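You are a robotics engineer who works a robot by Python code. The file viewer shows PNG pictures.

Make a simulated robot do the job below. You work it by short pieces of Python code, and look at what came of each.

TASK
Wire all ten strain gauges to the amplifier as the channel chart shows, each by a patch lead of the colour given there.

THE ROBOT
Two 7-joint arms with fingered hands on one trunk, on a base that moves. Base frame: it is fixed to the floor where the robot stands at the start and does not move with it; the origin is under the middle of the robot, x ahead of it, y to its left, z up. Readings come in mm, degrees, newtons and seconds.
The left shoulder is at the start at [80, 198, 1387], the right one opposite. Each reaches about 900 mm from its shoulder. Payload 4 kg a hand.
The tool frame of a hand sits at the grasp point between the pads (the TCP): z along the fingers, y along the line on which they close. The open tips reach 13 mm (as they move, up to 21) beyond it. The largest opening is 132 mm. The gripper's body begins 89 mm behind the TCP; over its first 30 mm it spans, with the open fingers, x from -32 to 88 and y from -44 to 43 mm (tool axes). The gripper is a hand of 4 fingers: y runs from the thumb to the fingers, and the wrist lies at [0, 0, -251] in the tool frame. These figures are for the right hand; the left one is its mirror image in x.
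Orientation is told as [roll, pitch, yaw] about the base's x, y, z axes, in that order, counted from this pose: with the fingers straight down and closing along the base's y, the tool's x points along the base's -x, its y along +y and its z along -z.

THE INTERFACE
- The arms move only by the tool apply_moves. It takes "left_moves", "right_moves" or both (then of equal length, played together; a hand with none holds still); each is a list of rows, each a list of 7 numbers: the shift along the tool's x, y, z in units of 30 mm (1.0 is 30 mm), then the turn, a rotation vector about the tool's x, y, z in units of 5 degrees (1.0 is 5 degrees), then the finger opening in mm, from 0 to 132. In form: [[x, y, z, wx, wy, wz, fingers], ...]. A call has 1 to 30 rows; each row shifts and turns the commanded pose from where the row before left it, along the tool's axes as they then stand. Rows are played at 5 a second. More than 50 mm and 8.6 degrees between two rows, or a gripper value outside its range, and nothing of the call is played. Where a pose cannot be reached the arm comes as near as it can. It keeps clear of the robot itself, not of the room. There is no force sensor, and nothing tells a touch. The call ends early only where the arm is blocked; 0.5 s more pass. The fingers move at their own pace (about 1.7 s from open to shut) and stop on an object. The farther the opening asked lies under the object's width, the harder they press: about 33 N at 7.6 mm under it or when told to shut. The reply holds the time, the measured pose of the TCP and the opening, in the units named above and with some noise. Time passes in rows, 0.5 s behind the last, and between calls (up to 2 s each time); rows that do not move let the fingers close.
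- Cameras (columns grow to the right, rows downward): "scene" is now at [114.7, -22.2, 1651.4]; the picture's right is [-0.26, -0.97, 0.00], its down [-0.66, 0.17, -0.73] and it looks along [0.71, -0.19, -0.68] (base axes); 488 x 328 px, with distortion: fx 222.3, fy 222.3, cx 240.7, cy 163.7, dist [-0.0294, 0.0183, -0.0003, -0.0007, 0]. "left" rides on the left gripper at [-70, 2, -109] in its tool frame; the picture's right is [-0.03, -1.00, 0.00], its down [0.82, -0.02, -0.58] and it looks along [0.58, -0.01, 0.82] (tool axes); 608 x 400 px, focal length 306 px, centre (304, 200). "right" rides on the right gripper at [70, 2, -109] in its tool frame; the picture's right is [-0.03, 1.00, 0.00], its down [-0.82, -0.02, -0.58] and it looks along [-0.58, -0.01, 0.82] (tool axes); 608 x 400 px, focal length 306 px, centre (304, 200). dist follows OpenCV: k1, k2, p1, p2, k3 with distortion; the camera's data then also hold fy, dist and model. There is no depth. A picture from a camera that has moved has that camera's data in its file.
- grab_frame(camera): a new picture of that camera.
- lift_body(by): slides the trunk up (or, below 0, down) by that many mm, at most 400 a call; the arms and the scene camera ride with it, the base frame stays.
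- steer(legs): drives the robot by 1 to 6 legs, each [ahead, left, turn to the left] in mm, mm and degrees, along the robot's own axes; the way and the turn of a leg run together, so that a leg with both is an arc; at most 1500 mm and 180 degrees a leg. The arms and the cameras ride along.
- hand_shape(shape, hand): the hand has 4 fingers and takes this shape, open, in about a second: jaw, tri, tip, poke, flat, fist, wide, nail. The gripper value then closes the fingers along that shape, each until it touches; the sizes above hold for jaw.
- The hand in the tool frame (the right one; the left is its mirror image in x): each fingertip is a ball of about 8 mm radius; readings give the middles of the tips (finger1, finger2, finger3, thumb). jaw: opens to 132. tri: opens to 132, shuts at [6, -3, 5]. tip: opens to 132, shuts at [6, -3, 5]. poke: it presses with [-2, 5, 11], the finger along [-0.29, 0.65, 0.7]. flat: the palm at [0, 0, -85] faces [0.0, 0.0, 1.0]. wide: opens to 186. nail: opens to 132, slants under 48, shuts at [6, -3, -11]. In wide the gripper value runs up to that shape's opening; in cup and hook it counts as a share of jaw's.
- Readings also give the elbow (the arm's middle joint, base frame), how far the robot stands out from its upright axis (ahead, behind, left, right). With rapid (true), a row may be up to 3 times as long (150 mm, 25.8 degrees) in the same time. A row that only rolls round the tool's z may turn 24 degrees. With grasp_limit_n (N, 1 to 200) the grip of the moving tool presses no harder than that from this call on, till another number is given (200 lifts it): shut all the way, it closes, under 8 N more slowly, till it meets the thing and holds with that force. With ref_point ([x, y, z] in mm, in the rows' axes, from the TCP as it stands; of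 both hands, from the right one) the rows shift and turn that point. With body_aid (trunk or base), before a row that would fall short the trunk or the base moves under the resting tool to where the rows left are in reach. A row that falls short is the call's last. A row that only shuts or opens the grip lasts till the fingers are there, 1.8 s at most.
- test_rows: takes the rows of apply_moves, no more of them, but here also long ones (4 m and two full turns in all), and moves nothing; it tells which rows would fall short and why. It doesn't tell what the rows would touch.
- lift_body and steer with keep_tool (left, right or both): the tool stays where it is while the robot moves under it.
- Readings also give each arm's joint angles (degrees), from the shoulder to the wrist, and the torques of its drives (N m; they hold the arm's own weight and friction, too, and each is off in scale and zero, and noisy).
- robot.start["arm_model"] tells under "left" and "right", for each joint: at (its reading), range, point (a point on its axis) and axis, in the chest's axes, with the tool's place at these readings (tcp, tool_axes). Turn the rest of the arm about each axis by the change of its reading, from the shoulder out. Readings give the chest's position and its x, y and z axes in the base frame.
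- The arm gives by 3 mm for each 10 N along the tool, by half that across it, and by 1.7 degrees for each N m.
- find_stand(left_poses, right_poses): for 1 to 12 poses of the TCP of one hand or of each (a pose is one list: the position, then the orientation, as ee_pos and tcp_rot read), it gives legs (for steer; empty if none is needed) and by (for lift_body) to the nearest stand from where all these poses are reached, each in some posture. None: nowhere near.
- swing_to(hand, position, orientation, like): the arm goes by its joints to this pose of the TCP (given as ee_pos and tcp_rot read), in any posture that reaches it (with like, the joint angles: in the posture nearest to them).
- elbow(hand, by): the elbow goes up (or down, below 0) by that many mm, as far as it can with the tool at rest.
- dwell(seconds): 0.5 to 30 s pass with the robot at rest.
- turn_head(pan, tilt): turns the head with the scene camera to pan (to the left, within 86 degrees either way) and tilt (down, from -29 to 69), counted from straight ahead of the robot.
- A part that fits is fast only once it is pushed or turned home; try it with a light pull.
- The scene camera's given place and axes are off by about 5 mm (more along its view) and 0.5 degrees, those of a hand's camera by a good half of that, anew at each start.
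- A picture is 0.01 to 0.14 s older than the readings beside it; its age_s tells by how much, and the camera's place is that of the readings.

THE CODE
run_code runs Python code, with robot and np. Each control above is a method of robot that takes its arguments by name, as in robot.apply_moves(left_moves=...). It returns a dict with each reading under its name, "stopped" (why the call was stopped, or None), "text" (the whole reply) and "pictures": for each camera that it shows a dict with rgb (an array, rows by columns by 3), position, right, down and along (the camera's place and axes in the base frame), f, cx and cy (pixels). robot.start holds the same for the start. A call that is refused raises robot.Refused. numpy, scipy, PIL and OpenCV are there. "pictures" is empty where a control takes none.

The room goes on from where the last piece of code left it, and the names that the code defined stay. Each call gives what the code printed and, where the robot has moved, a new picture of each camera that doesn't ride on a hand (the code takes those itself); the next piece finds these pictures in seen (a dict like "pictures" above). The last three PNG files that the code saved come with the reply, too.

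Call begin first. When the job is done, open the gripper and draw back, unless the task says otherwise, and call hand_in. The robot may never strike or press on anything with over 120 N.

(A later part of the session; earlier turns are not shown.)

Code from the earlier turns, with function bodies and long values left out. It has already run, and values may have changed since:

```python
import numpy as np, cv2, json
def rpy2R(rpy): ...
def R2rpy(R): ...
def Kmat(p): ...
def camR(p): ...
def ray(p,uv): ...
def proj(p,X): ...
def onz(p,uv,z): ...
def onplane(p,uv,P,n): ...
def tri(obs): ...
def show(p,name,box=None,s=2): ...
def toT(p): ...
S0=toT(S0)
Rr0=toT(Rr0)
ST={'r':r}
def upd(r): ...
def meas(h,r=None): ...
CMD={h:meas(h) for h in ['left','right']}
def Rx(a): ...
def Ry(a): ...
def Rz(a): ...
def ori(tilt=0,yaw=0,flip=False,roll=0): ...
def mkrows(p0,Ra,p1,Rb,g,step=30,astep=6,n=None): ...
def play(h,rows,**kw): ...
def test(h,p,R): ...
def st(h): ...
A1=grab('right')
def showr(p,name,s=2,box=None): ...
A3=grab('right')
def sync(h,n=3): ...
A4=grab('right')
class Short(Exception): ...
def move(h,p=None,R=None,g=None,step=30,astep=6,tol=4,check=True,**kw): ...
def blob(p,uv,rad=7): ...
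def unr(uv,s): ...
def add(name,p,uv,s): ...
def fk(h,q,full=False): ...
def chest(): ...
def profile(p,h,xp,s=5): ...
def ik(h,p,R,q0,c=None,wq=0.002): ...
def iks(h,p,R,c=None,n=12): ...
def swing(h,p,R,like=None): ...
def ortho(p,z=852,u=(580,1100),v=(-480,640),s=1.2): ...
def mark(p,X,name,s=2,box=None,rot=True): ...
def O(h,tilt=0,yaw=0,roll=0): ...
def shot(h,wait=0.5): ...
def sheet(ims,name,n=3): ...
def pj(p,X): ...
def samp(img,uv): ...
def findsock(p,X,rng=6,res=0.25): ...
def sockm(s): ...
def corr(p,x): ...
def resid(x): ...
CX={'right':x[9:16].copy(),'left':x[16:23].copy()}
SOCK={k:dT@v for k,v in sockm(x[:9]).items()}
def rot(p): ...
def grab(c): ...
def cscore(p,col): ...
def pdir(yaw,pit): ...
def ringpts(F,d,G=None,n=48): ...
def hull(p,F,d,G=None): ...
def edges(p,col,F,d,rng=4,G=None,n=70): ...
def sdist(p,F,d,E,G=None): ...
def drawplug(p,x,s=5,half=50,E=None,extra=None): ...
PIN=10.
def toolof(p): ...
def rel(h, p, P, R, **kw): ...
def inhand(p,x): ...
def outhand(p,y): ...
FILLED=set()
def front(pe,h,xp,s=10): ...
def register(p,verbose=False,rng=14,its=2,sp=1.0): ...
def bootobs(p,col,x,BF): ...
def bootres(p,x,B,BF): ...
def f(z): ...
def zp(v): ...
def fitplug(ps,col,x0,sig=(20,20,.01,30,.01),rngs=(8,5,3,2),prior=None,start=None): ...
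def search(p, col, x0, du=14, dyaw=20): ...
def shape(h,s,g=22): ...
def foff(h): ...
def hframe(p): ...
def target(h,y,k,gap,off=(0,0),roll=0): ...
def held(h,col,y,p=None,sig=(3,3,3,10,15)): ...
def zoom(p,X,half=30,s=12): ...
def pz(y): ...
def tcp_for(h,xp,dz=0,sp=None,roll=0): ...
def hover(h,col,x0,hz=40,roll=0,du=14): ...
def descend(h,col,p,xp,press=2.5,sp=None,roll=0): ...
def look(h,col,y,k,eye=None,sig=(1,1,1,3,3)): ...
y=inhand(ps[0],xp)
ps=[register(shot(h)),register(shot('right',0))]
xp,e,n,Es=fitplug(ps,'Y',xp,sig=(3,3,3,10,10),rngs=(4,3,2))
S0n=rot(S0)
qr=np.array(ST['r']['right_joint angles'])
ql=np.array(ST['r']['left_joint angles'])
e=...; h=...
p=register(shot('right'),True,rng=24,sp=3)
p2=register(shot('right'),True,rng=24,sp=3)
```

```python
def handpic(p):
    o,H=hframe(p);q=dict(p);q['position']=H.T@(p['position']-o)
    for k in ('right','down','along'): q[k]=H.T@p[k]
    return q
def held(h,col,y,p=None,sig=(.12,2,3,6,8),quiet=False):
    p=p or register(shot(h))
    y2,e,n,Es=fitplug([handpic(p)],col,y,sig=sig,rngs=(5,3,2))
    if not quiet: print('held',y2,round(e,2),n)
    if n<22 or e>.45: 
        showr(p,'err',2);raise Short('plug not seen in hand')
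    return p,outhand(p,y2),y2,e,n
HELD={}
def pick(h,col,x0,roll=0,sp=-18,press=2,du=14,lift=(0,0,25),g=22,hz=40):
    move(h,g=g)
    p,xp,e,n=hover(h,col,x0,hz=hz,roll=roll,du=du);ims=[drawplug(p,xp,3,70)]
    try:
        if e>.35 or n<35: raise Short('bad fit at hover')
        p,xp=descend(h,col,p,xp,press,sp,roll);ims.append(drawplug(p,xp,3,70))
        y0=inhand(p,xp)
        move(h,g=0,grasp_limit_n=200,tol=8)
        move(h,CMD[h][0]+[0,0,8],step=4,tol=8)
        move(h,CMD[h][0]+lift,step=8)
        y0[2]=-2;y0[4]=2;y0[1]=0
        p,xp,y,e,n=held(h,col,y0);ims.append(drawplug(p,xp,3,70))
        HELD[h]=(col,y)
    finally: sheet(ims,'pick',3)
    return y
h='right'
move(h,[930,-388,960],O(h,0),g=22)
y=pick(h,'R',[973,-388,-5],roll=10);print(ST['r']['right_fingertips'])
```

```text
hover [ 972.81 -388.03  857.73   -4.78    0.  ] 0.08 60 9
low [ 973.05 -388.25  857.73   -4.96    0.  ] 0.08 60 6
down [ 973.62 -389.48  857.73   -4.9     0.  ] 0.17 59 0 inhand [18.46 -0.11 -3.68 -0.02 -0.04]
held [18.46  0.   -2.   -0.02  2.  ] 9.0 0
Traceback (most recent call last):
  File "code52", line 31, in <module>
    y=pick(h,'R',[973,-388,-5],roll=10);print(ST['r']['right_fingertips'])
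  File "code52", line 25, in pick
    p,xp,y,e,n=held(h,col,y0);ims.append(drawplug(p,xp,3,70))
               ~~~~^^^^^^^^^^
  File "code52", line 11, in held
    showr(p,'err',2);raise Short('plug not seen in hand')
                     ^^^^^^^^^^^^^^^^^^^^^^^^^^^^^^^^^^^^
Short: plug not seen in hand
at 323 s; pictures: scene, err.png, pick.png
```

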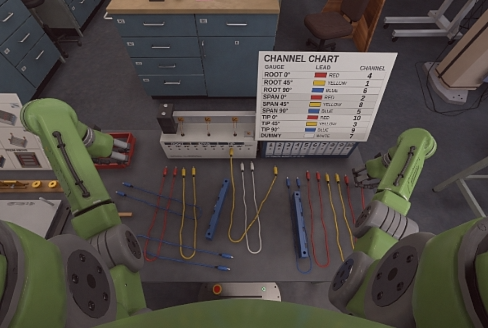

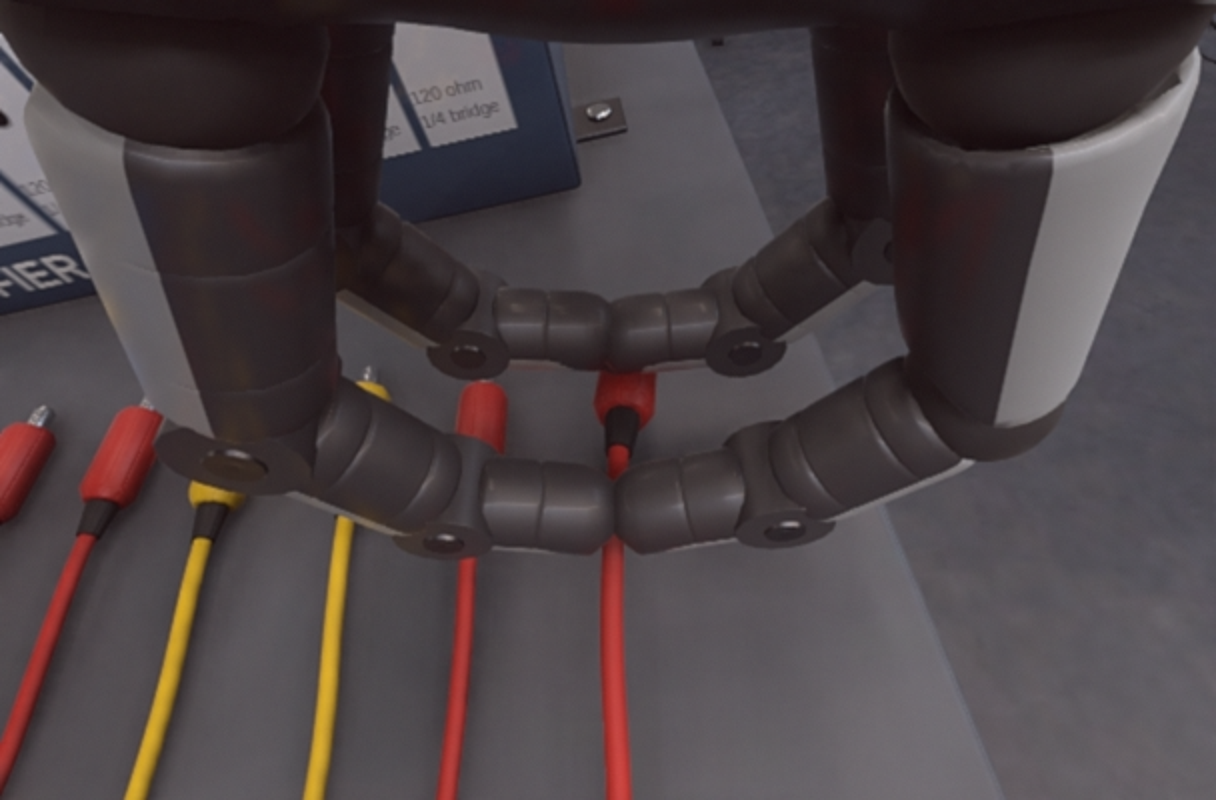

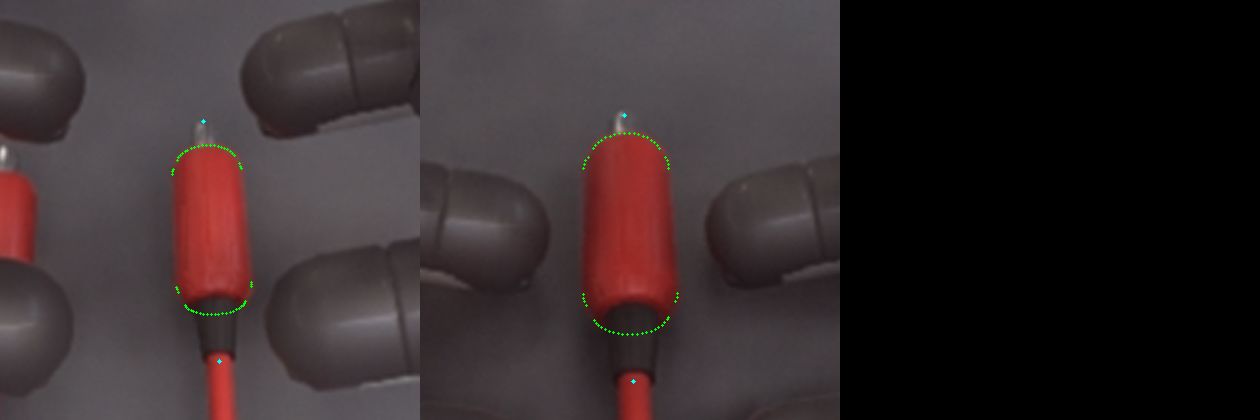

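```python
move(h,[1000,-385,880],O(h,0),step=15)
move(h,[1000,-385,853],step=6)
move(h,g=22)
move(h,[990,-385,890],step=8)
p=register(shot(h),True);show(ortho(p,858,(920,1070),(-460,-300),5),'a',s=1)
```

```text
t: 325.9
left_ee_pos: [1031.6, 183.0, 1051.4]
left_tcp_rot: [0.2, 14.9, 163.5]
left_gripper_width: 21.2
left_shape: nail
left_fingertips: [[-18.3, 18.7, -11.1], [18.8, 18.3, -10.9], [17.5, -18.1, -10.2], [-17.9, -18.2, -10.9]]
left_joint angles: [30.6, -25.6, 89.3, 52.8, 55.2, -130.2, -71.1]
left_joint torques: [-1.59, 9.31, 13.68, 5.26, 0.25, 0.41, -0.09]
left_elbow: [688.6, 129.4, 1190.7]
right_
right p [1000.81 -383.6   857.5 ] err [0.81 1.4  4.5 ] aerr [-0.2  -0.5  -0.02] w 0.0 q [29.5, 20.7, 32.6, 34.7, 33.7, -105.9, -85.9]
Traceback (most recent call last):
  File "code53", line 3, in <module>
    move(h,[1000,-385,853],step=6)
    ~~~~^^^^^^^^^^^^^^^^^^^^^^^^^^
  File "code9", line 15, in move
    print(ST['r']['text'][:400]); st(h); raise Short('off by %.1f'%e)
                                         ^^^^^^^^^^^^^^^^^^^^^^^^^^^^
Short: off by 4.8
at 326 s; pictures: scene
```

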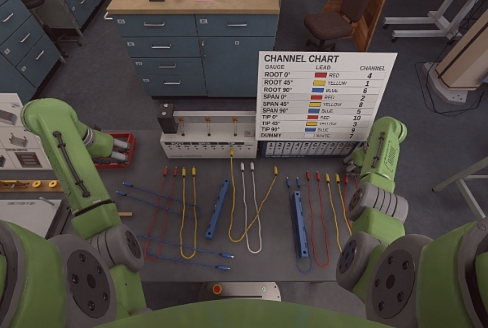

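```python
move(h,[1000,-385,861],step=6,tol=8)
move(h,g=22)
move(h,[990,-385,890],step=8)
p=register(shot(h),True);show(ortho(p,858,(920,1070),(-460,-300),5),'a',s=1)
```

```text
reg 7 [-1.19  0.85 -0.71  0.02  0.02  0.02] 0.14714032254485687
at 330 s; pictures: scene, a.png
```

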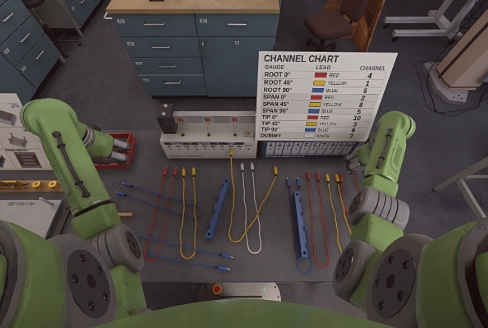

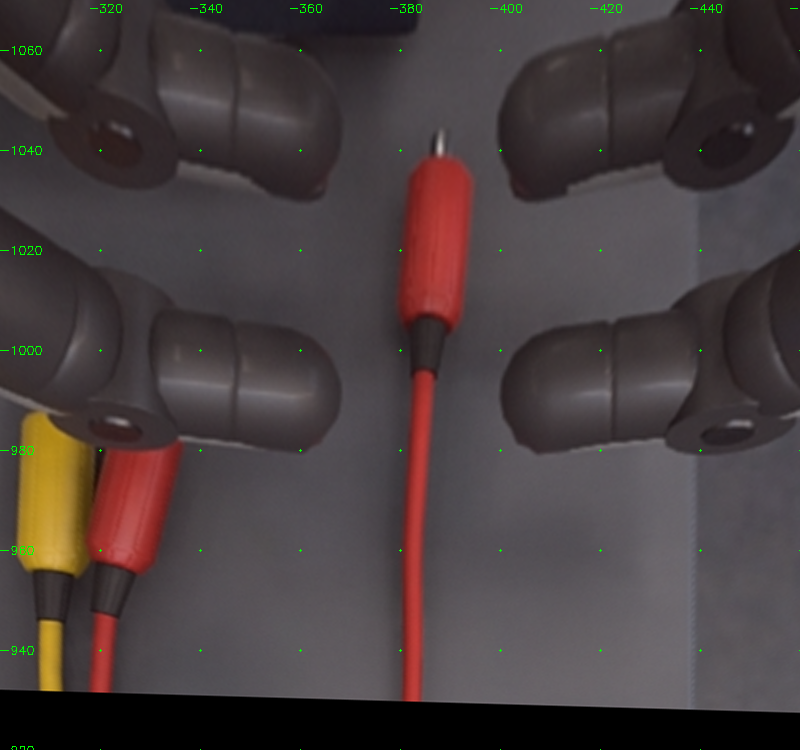

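```python
def pick(h,col,x0,roll=0,sp=-18,press=4.5,du=14,lift=(0,0,20),g=22,hz=40):
    move(h,g=g)
    p,xp,e,n=hover(h,col,x0,hz=hz,roll=roll,du=du);ims=[drawplug(p,xp,3,70)]
    try:
        if e>.35 or n<35: raise Short('bad fit at hover')
        p,xp=descend(h,col,p,xp,press,sp,roll);ims.append(drawplug(p,xp,3,70))
        y0=inhand(p,xp);print('free fit',fitplug([handpic(p)],col,y0,sig=(5,5,5,5,.1),rngs=(3,2))[0],ST['r'][h+'_joint torques'])
        move(h,g=0,grasp_limit_n=200,tol=9)
        y0[2]=-2;y0[1]=0
        p,xp,y,e,n=held(h,col,y0);ims.append(drawplug(p,xp,3,70))
        move(h,CMD[h][0]+[0,0,10],step=4,tol=8)
        move(h,CMD[h][0]+lift,step=8)
        y[0]=y0[0]
        p,xp,y,e,n=held(h,col,y);ims.append(drawplug(p,xp,3,70))
        print('free fit',fitplug([handpic(p)],col,y,sig=(5,5,5,5,5),rngs=(3,2))[0],np.array(ST['r'][h+'_fingertips'])[:,1:].ravel())
        HELD[h]=(col,y)
    finally: sheet(ims,'pick',4)
    return y
y=pick(h,'R',[1035,-388,-5])
```

```text
hover [1033.86 -388.41  857.73   -5.1     0.  ] 0.08 60 6
low [1033.76 -388.44  857.73   -5.09    0.  ] 0.12 60 6
down [1034.6  -388.13  857.73   -5.14    0.  ] 0.11 59 2 inhand [16.63  0.87  0.14  0.08 -0.2 ]
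free fit [16.98  0.87 -0.22  0.1  -0.18] [-0.9, 12.5, 9.24, 3.51, 0.03, 0.13, 0.02]
held [16.62  0.24  1.17  2.52  0.91] 0.14 43
held [16.58  0.34  0.11  0.86  1.55] 0.13 43
free fit [15.77  0.38  0.79  0.91  0.59] [  2.5 -11.5  11.7 -12.7 -11.3 -11.8  -5.6 -11.8]
at 340 s; pictures: scene, pick.png
```

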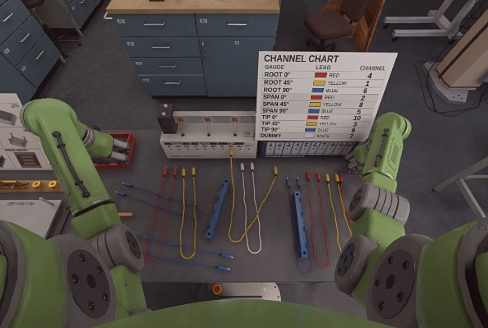

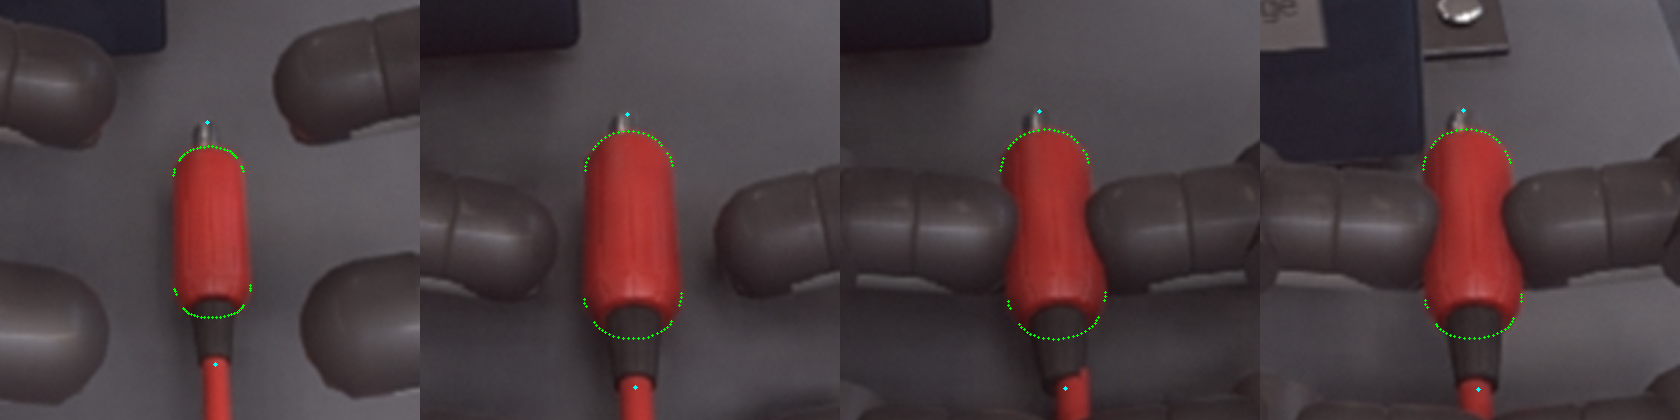

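```python
move(h,[970,-380,1040],O(h,10),step=20)
move(h,[950,-150,1060],O(h,15),step=20)
Sx=grab('scene');show(Sx,'a',(130,120,430,300),4)
held(h,'R',y)
move(h,[970,100,1000],O(h,5),step=20)
Sx=grab('scene');show(Sx,'b',(130,120,430,300),4)
held(h,'R',y);
```

```text
held [18.99  0.31 -2.39  0.99  4.43] 0.2 44
held [16.57  0.25 -0.42  0.61  1.5 ] 0.19 40
at 352 s; pictures: scene, a.png, b.png
```

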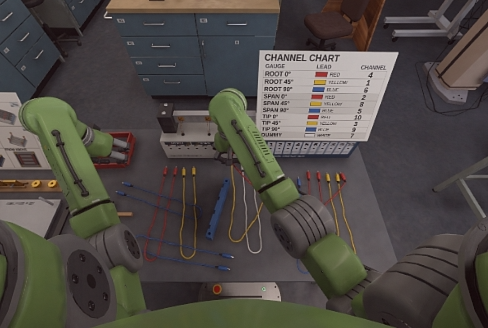

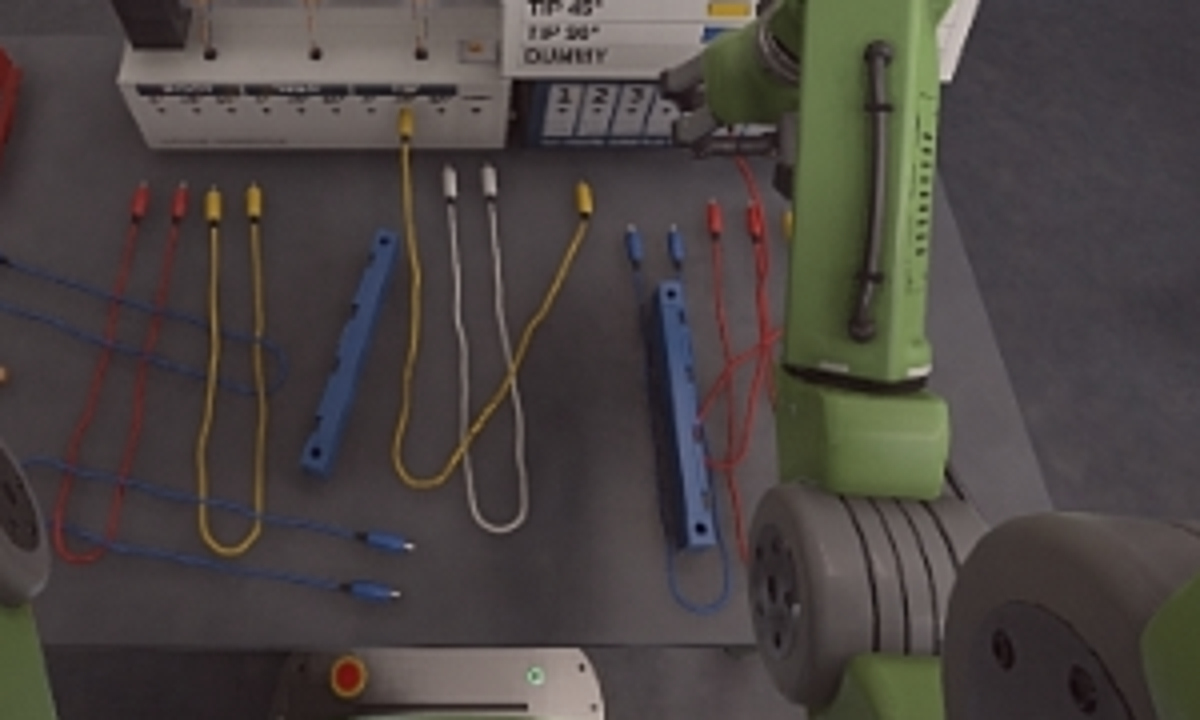

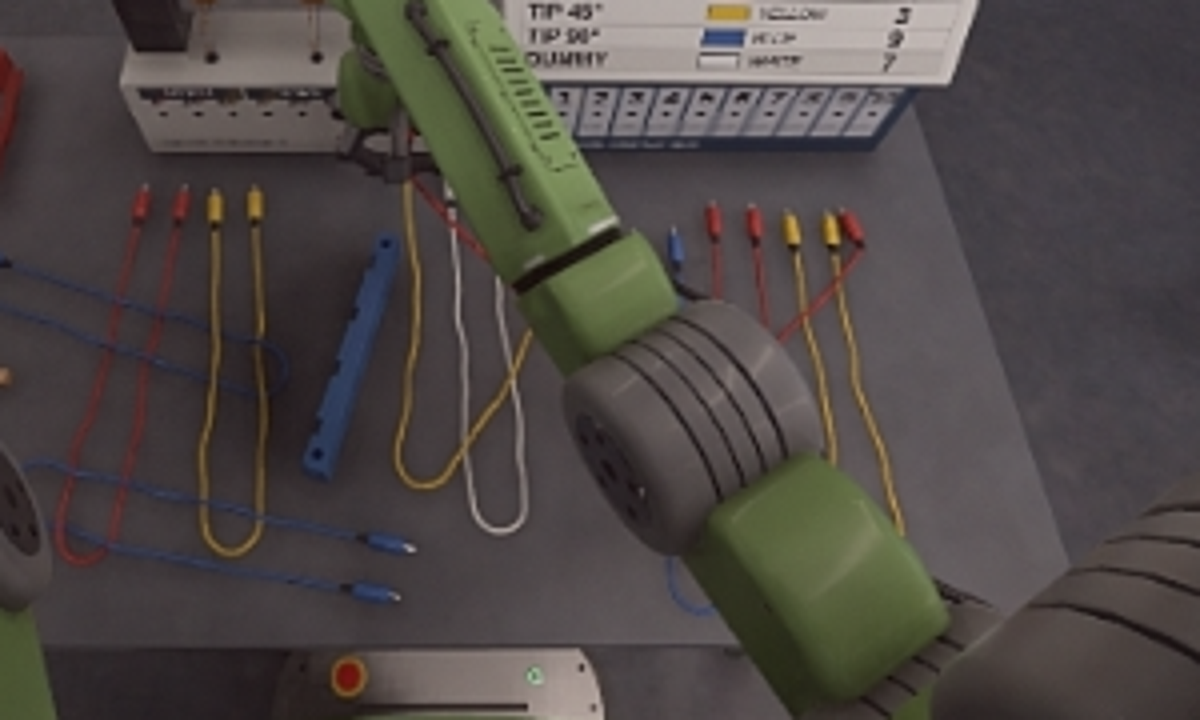

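```python
def held(h,col,y,p=None,sig=(.01,2,3,6,8),quiet=False):
    p=p or register(shot(h))
    y2,e,n,Es=fitplug([handpic(p)],col,y,sig=sig,rngs=(5,3,2))
    if not quiet: print('held',y2,round(e,2),n)
    if n<22 or e>.45: 
        showr(p,'err',2);raise Short('plug not seen in hand')
    return p,outhand(p,y2),y2,e,n
P,R=target(h,y,'g7',22,(15,22))
move(h,P+[0,0,30],R,step=15);move(h,P,R,step=10)
move('left',[950,380,1020],O('left',30,-60),g=110)
move('left',[975,290,955],O('left',42,-85))
ps,xp,t=look(h,'R',y,'g7','left',sig=(3,3,3,10,10))
y=inhand(ps[0],xp);print(y)
print('free',fitplug([handpic(ps[0])],'R',y,sig=(5,5,5,5,5),rngs=(3,2))[0]);held(h,'R',y,ps[0])
sheet([drawplug(q,xp,7,50) for q in ps],'a',2);showr(ps[1],'b',2)
```

```text
tip [-21.38  15.51  22.59] ang [-0.2 -0.7] inh [15.7  0.3  0.3  0.7  0.6] e 0.16 n 63 [36, 28] hand [-47.1  15.5  22.7] cmd [1000.8  154.3  933.1]
[15.67  0.33  0.33  0.72  0.62]
free [16.14  0.32 -0.08  0.76  1.17]
held [15.67  0.34  0.31  0.75  0.63] 0.17 43
at 359 s; pictures: scene, a.png, b.png
```

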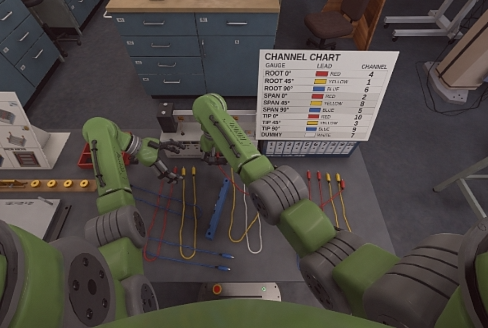

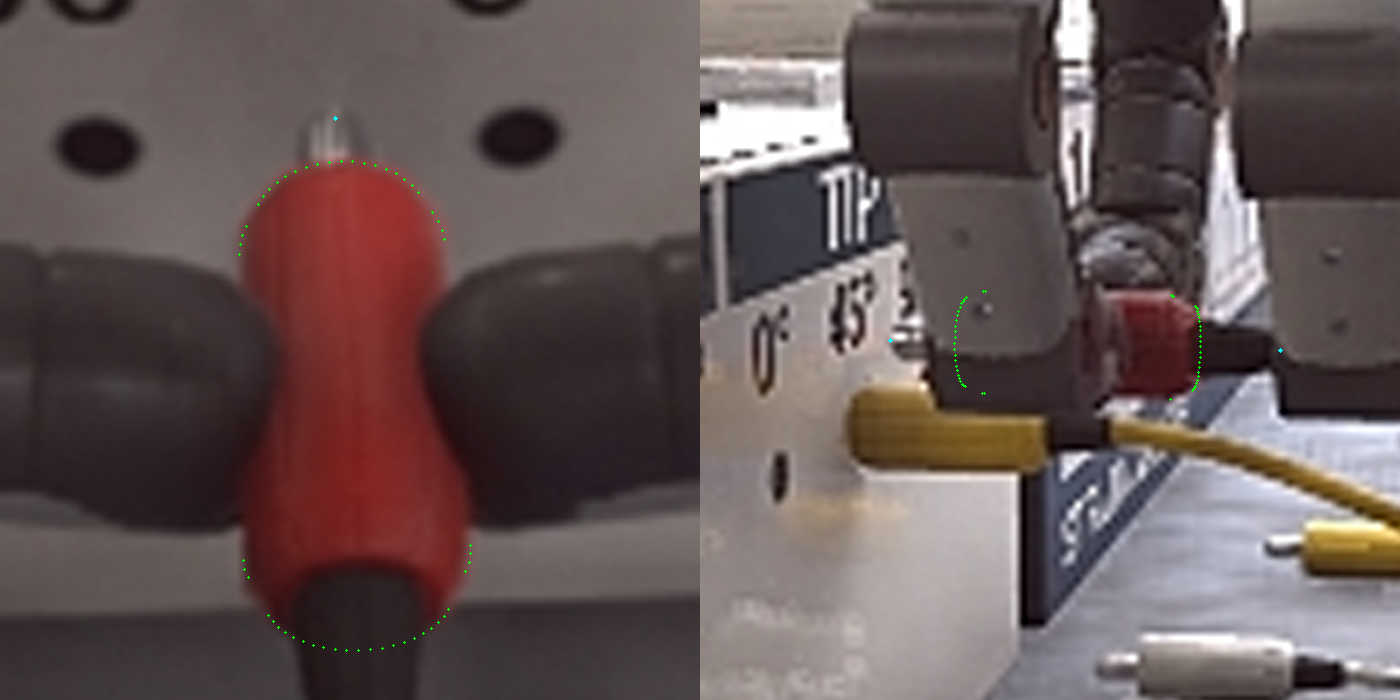

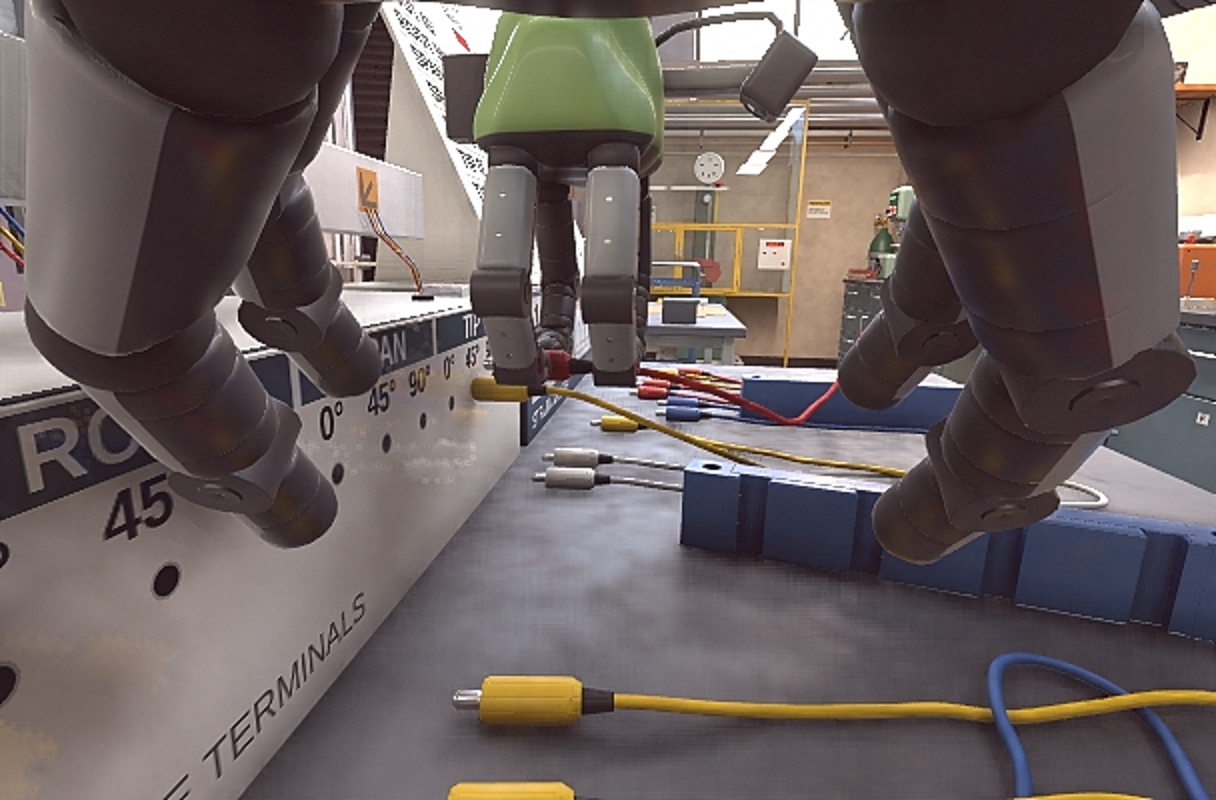

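```python
o,H=hframe(ps[0])
for uv in [(444,55),(446,140),(476,135)]: print('hand part',H.T@(onplane(ps[1],unr(uv,2),o+H@[0,8,0],H[:,1])-o))
cA=lambda q:rot(corr(q,CX['right']))
print('chart top L',tri([(cA(A1),unr((386,336),2.5)),(ps[1],unr((385,0),2))])[0] if 0 else '')
c0=tri([(cA(A1),unr((202,885),2.5)),(cA(A3),unr((446,358),2.5)),(cA(A4),unr((652,295),2))]);print(c0)
for uv in [(386,336),(1080,321)]: print(onplane(cA(A1),unr(uv,2.5),c0[0] if uv[0]<500 else onplane(cA(A1),unr((1268,861),2.5),c0[0],np.array([1.,0,0])),np.array([0,1.,0])))
def insert(h,k,roll=0,eye=None,y=None,push=True):
    col,yy=HELD[h];y=yy if y is None else y
    P,R=target(h,y,k,20,roll=roll);up=R@O(h).T@[0,0,1.]
    if np.linalg.norm(CMD[h][0]-P)>12:
        if np.linalg.norm((CMD[h][0]-P)[:2])>45 or CMD[h][0][2]<P[2]+15: move(h,P+[-10,0,70],R,step=20)
        move(h,P+25*up,R,step=12);move(h,P,R,step=8)
    p,xp,y,e,n=held(h,col,y)
    if p['nreg']<6: raise Short('poor registration')
    rel(h,p,*target(h,y,k,7,roll=roll),step=6)
    errs=[]
    for gap in (3,1.5,1.5,1.5):
        p,xp,y,e,n=held(h,col,y,quiet=True);t=xp[:3]+PIN*pdir(*xp[3:])-SOCK[k];print(' tip',t,xp[3:].round(1),p['nreg'])
        if p['nreg']<5: raise Short('poor registration')
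        errs.append(t[1:]-CMD[h][0][1:])
        if t[0]>-2.6 and np.abs(t[1:]).max()<.6: break
        want=-np.mean(errs,0)
        move(h,np.r_[CMD[h][0][0]-gap-t[0],want])
    HELD[h]=(col,y);INS.update(h=h,k=k,p=p,y0=y.copy(),hz=(hframe(p)[0]-SOCK[k]-t)[1:],t=t,ims=[drawplug(p,xp,3,50,extra=SOCK[k])],c0=CMD[h][0][0]-t[0],roll=roll)
    if push: return pushin()
INS={}
def pushin(maxlag=11):
    h,k=INS['h'],INS['k'];col,y=HELD[h];y0=INS['y0'];p=INS['p'];t=INS['t'];last=-9;ok=False;cnt=0
    try:
        for i in range(16):
            dyz=np.clip((INS['hz']-(hframe(p)[0]-SOCK[k])[1:])*.6,-.6,.6) if t[0]>1 else np.zeros(2)
            move(h,CMD[h][0]+np.r_[2 if t[0]<8 else 1.5,dyz],tol=14)
            p=register(shot(h))
            y,e,n,Es=fitplug([handpic(p)],col,np.r_[y0[0],y[1:]],sig=(.01,2,3,6,8),rngs=(5,3,2),start=np.r_[y0[0],y[1:]])
            xp=outhand(p,y);t=xp[:3]+PIN*pdir(*xp[3:])-SOCK[k];INS.update(p=p,t=t)
            dep=t[0]+t[2]*0.95 if t[0]>3 else t[0]
            lag=CMD[h][0][0]-INS['c0']-t[0]
            print('  dep %.1f lag %.1f'%(dep,lag),'tip',t.round(1),'ang',xp[3:].round(1),'inh',y.round(1),round(e,2),n,p['nreg'])
            INS['ims'].append(drawplug(p,xp,3,50,extra=SOCK[k]))
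            if n<22: raise Short('plug lost')
            HELD[h]=(col,y)
            if dep>8.6 and t[0]-last<.45: ok=True;break
            if lag>maxlag or abs(y[4]-y0[4])>7 or abs(y[3]-y0[3])>6 or (t[0]<4 and abs(pz(y)-pz(y0))>1.6): raise Short('insertion stalls')
            last=t[0]
    finally:
        ims=INS['ims'];sheet([ims[j] for j in sorted(set(np.linspace(0,len(ims)-1,5).round().astype(int)))],'ins',5)
    return ok
def release(g=18):
    h,k=INS['h'],INS['k'];col,y=HELD[h];up=CMD[h][1]@O(h).T@[0,0,1.]
    lag=CMD[h][0][0]-INS['c0']-INS['t'][0]
    move(h,CMD[h][0]-[lag+1.0,0,0],step=3,tol=10)   # unload, and a light pull
    p,xp,y,e,n=held(h,col,y,quiet=True);t=xp[:3]+PIN*pdir(*xp[3:])-SOCK[k];print('  after pull dep %.1f'%(t[0]+.95*t[2]))
    move(h,CMD[h][0]+[1.0,0,0],tol=10)
    move(h,g=g,tol=10)
    move(h,CMD[h][0]+18*up+[-2,0,0],step=5)
    move(h,CMD[h][0]+[-12,0,25],step=10)
    FILLED.add(k);del HELD[h]
    return checksock(h,k,col)
def checksock(h,k,col,p=None):
    p=p or register(shot(h))
    xp,e,n,Es=fitplug([p],col,np.r_[SOCK[k],0,0],sig=(5,3,.01,6,3),rngs=(6,3,2))
    print(k,col,'face-socket',xp[:3]-SOCK[k],xp[3:].round(1),round(e,2),n,p['nreg'])
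    return p,xp
HELD[h]=('R',y)
insert(h,'g7',roll=-18,push=False)
sheet(INS['ims'],'a',1);showr(shot('left',0),'b',2)
```

```text
hand part [ 32.95   8.   123.59]
hand part [34.12  8.   92.58]
hand part [21.55  8.   94.11]
chart top L 
(array([1072.7 ,   15.38,  971.05]), [array([ 0.5, -0.8]), array([-0.5, -0.2]), array([0.2, 1. ])])
[1198.87   15.38 1246.39]
[1192.21 -408.37 1243.21]
held [15.67  0.29  0.14  0.56  0.66] 0.22 41
 tip [-6.85 -0.42 -0.33] [-0.3 -0.1] 35
 tip [-4.14 -0.19  0.33] [-0.2 -0.1] 31
 tip [-1.78 -0.29 -0.  ] [-0.5 -0.7] 28
at 370 s; pictures: scene, a.png, b.png
```

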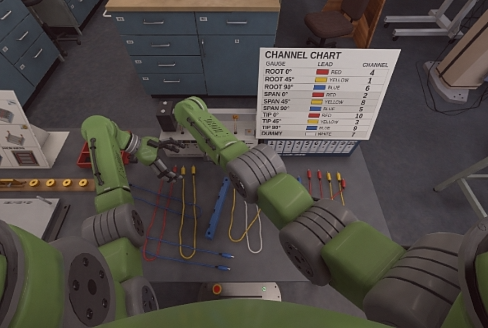

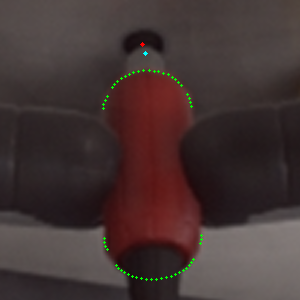

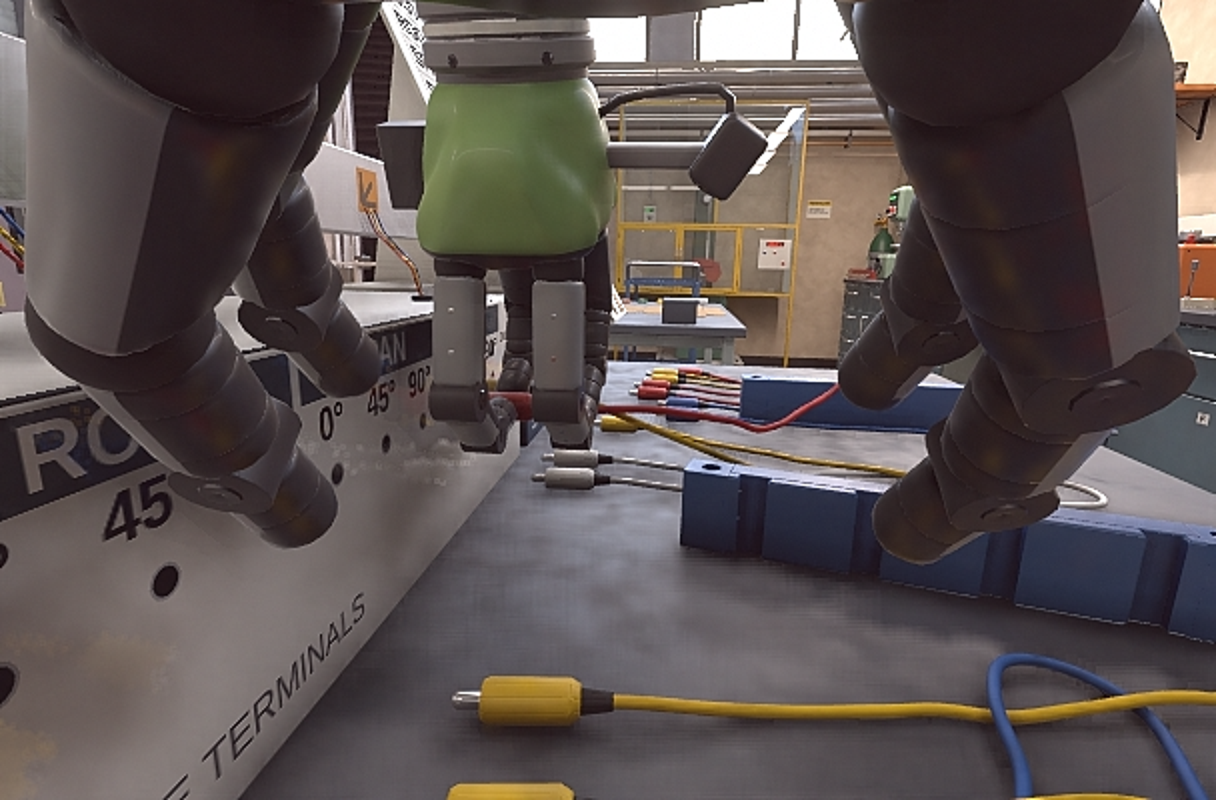

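```python
if pushin():
    p,xp=release();showr(shot('left',0),'b',2)
```

```text
dep 0.2 lag -0.0 tip [ 0.2 -0.1  0.3] ang [-0.4 -0.1] inh [15.7  0.2  0.1  0.2  0.5] 0.23 41 26
  dep 1.6 lag 0.7 tip [ 1.6 -0.1  0.1] ang [-0.6 -0.3] inh [15.7  0.1  0.   0.3  0.3] 0.16 40 25
  dep 2.9 lag 1.4 tip [ 2.9 -0.   0.2] ang [0.1 1.1] inh [15.7  0.2  0.2  0.4  1.7] 0.16 40 29
  dep 4.3 lag 2.1 tip [ 4.1 -0.1  0.2] ang [-0.7  0.6] inh [15.7 -0.1  0.1 -0.1  1.1] 0.16 40 27
  dep 5.0 lag 3.2 tip [ 5.  -0.2 -0. ] ang [-0.4  0.4] inh [15.7 -0.   0.1  0.1  1. ] 0.16 37 29
  dep 8.3 lag 2.0 tip [ 8.2 -0.2  0.1] ang [-0.1  1. ] inh [15.7  0.  -0.1  0.1  1.6] 0.14 36 27
  dep 9.3 lag 2.5 tip [ 9.2 -0.3  0.1] ang [-0.6  1.1] inh [15.7 -0.2 -0.2 -0.2  1.5] 0.18 37 28
  dep 9.8 lag 3.4 tip [ 9.8 -0.4 -0.1] ang [-0.7  0.5] inh [15.7 -0.2 -0.3 -0.2  0.9] 0.13 34 28
  dep 10.0 lag 4.7 tip [10.  -0.4 -0. ] ang [-0.4  1.2] inh [15.7 -0.2 -0.3 -0.2  1.7] 0.12 36 27
  after pull dep 9.9
g7 R face-socket [-0.46 -0.17 -0.  ] [0.5 0.2] 0.2 60 30
at 385 s; pictures: scene, ins.png, b.png
```

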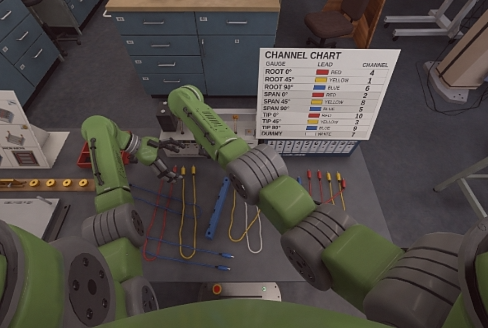

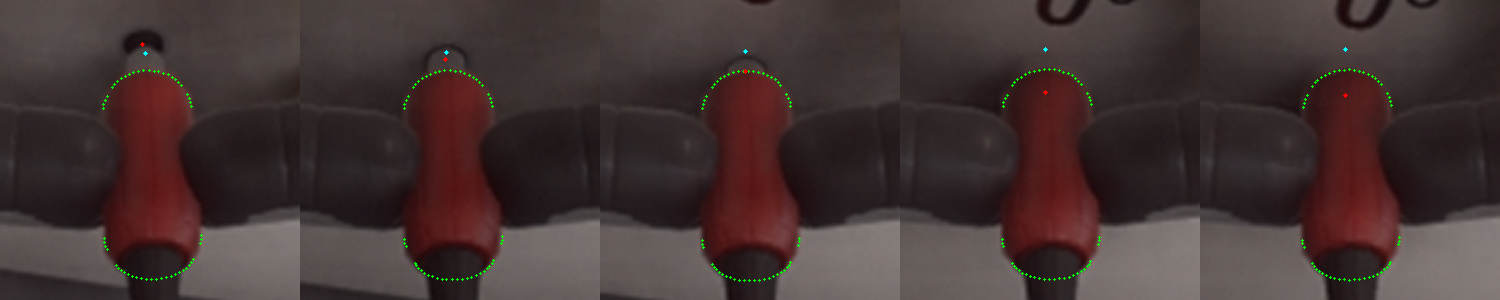

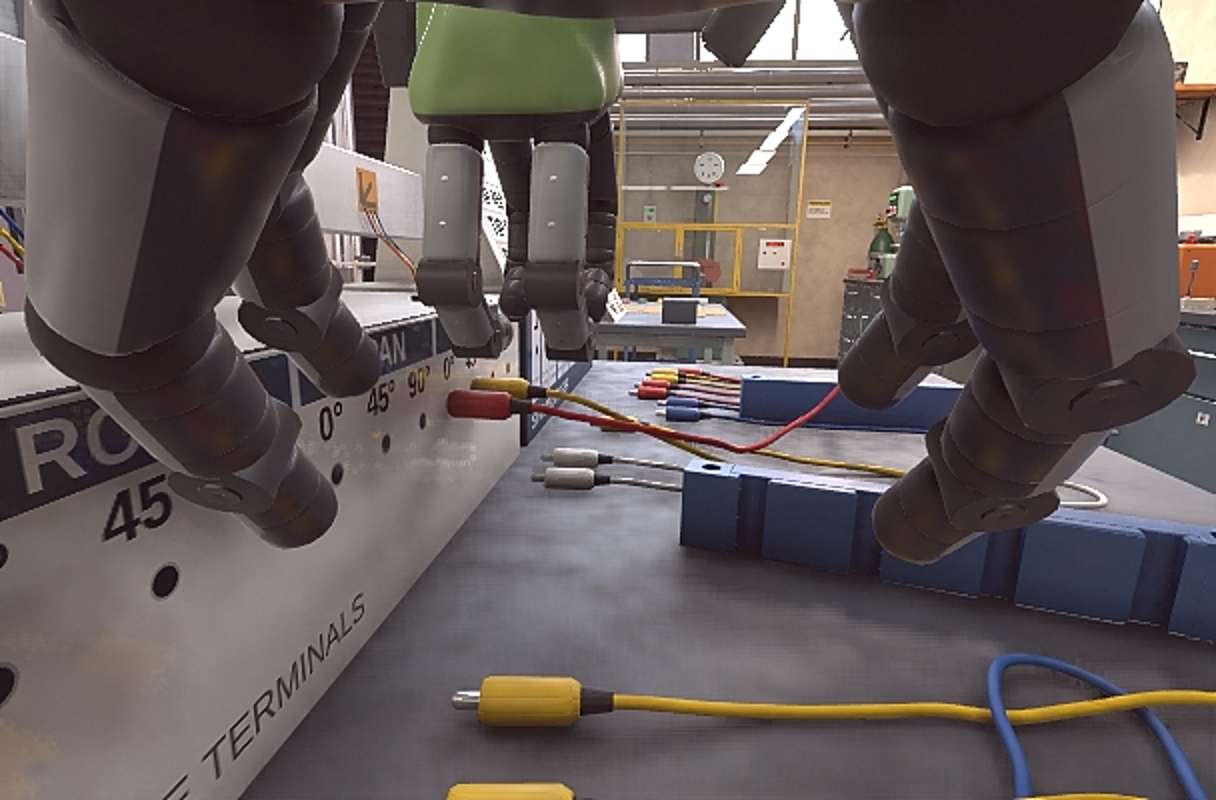

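```python
move('left',[950,380,1030],O('left',30,-60));move('left',[930,450,1050],O('left',15,0))
move(h,[960,100,1020],O(h,5),g=132)
def survey(h,u,v,name,z=1010,w=230,s=2.6,ur=(800,1070)):
    move(h,[u,v,z],O(h,0),g=132);p=register(shot(h))
    show(ortho(p,858,ur,(v-w,v+w),s),name,s=1);return p
survey(h,900,-60,'a');survey(h,890,-280,'b')
move(h,[900,-400,1060],O(h,15))
show(ortho(grab('scene')),'c',s=1)
```

```text
at 399 s; pictures: scene, a.png, b.png, c.png
```

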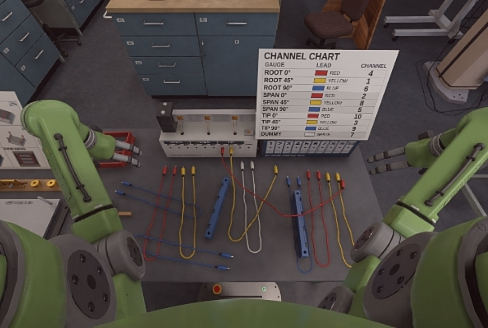

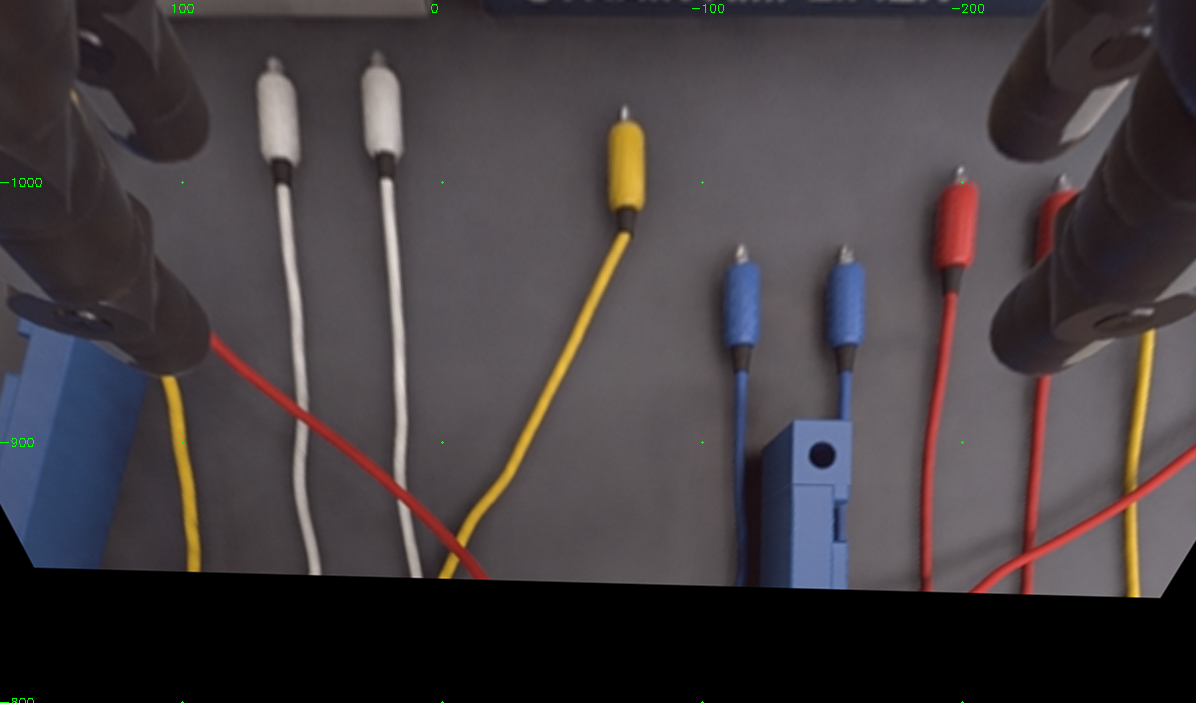

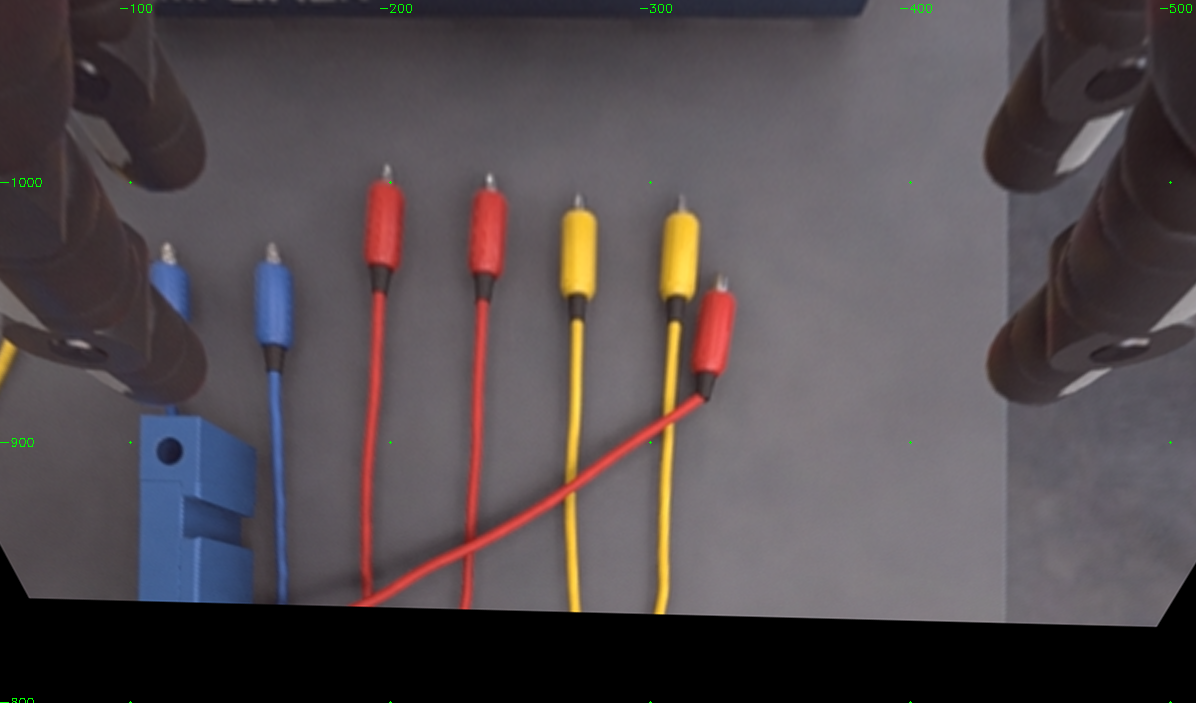

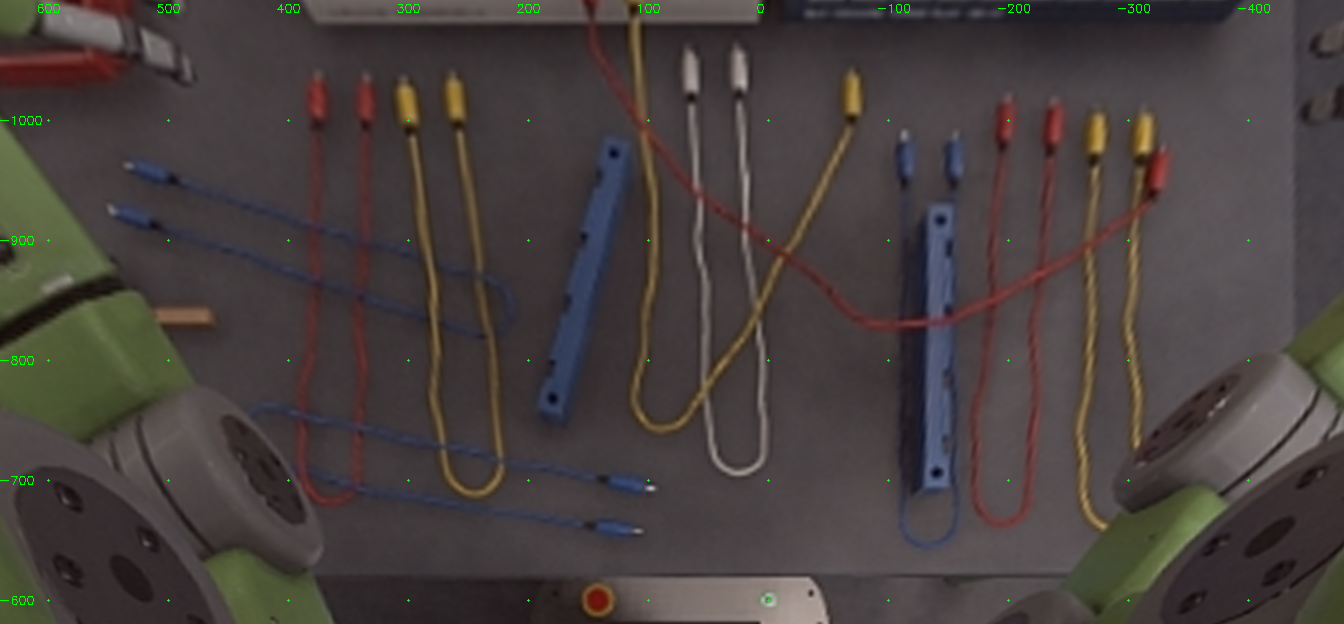

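```python
upd(robot.steer(legs=[[0,55,0]]));upd(robot.lift_body(by=-50));print(chest()[0])
sync('left',1);sync('right',1)
def relocate(h,col,x0,dest,near=False,sp=-16,via=35,g=20,du=12,press=3,shp='jaw',vias=()):
    # light pinch, carry, lay down.  dest=(u,v,yaw) of the plug's front face
    if CMD[h][0][2]<900: move(h,CMD[h][0]+[0,0,40])
    shape(h,shp,g);s=sp+(36 if near else 0)
    x=np.array([x0[0],x0[1],zp(x0[1]),x0[2],0.]);P,R=tcp_for(h,x,50,s)
    move(h,np.r_[P[:2],max(CMD[h][0][2],P[2]+20)],R);move(h,P,R,step=15)
    p=register(shot(h));xp,e,n,Es=fitplug([p],col,search(p,col,x,du),rngs=(5,3,2));print('hover',xp,round(e,2),n,p['nreg']);ims=[drawplug(p,xp,3,70)]
    try:
        if e>.35 or n<30: raise Short('bad fit at hover')
        rel(h,p,*tcp_for(h,xp,18,s),step=10)
        p=register(shot(h));xp,e,n,Es=fitplug([p],col,xp,rngs=(5,3,2));ims.append(drawplug(p,xp,3,70))
        if e>.4 or n<25: raise Short('bad fit low')
        rel(h,p,*tcp_for(h,xp,-press,s),step=5,tol=8);z0=CMD[h][0][2]
        move(h,g=0,grasp_limit_n=15,tol=9)
        move(h,CMD[h][0]+[0,0,10],step=4,tol=8)
        y=np.array([-s,0,-2,0,1.])
        p,xp,y,e,n=held(h,col,y,sig=(1,2,2,6,8));ims.append(drawplug(p,xp,3,70))
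        move(h,CMD[h][0]+[0,0,via-10],step=8)
        for w in vias: move(h,*w,step=15)
        xd=np.array([dest[0],dest[1],0,dest[2],0.]);P,R=tcp_for(h,xd,0,s);P[2]=z0+press+.0016*(dest[1]-x0[1])
        move(h,P+[0,0,via],R,step=12,astep=5)
        p,xp,y,e,n=held(h,col,y,sig=(1,2,2,6,8));ims.append(drawplug(p,xp,3,70))
        move(h,P+[0,0,0.5],R,step=6,tol=8)
        move(h,g=g,tol=8)
        move(h,P+[0,0,45],step=8)
        p=register(shot(h));xd[2]=zp(xd[1]);xp,e,n,Es=fitplug([p],col,search(p,col,xd,12),rngs=(5,3,2));print('laid',xp,round(e,2),n);ims.append(drawplug(p,xp,3,70))
    finally: sheet(ims,'reloc',5)
    return xp[[0,1,3]]
h='right'
move(h,[930,-200,980],O(h,0))
xb=relocate(h,'B',[966,-155,0],[1047,-142,0],sp=-15)
```

```text
[ 467.99  123.56 1326.3 ]
hover [ 966.08 -155.26  858.1    -0.28   -0.  ] 0.12 60 45
held [14.58 -0.62 -2.68 -4.65 -1.12] 0.08 41
held [15.07 -0.75 -3.53 -4.78 -1.13] 0.15 40
laid [1024.4  -144.63  858.12   -4.34    0.  ] 0.16 38
at 426 s; pictures: scene
```

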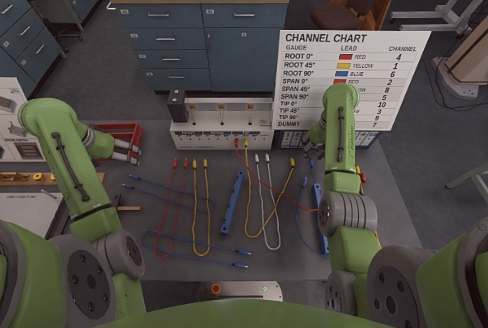

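```python
survey(h,900,-130,'a')
move(h,[900,-400,1000],O(h,15))
show(ortho(grab('scene')),'c',s=1)
```

```text
Traceback (most recent call last):
  File "code62", line 2, in <module>
    survey(h,900,-130,'a')
    ~~~~~~^^^^^^^^^^^^^^^^
  File "code60", line 5, in survey
    move(h,[u,v,z],O(h,0),g=132);p=register(shot(h))
    ~~~~^^^^^^^^^^^^^^^^^^^^^^^^
  File "code9", line 10, in move
    if 'every row is in reach' not in t: raise Short(t)
                                         ^^^^^^^^^^^^^^
Short: right hand would fall short: row 6 (row 6: joint 3, 6 at its end (1 is at the shoulder); short by 17.0 mm and 0.0 degrees; the last pose is in reach with the trunk moved by 50.0 mm; with body_aid the robot looks for a place from which the rows are in reach)
right fingertips at the last pose, as now bent (base frame): [[816.0, -351.0, 1005.0], [850.0, -361.0, 1004.0], [840.0, -396.0, 1005.0], [806.0, -386.0, 1005.0]]
at 426 s; pictures: scene
```

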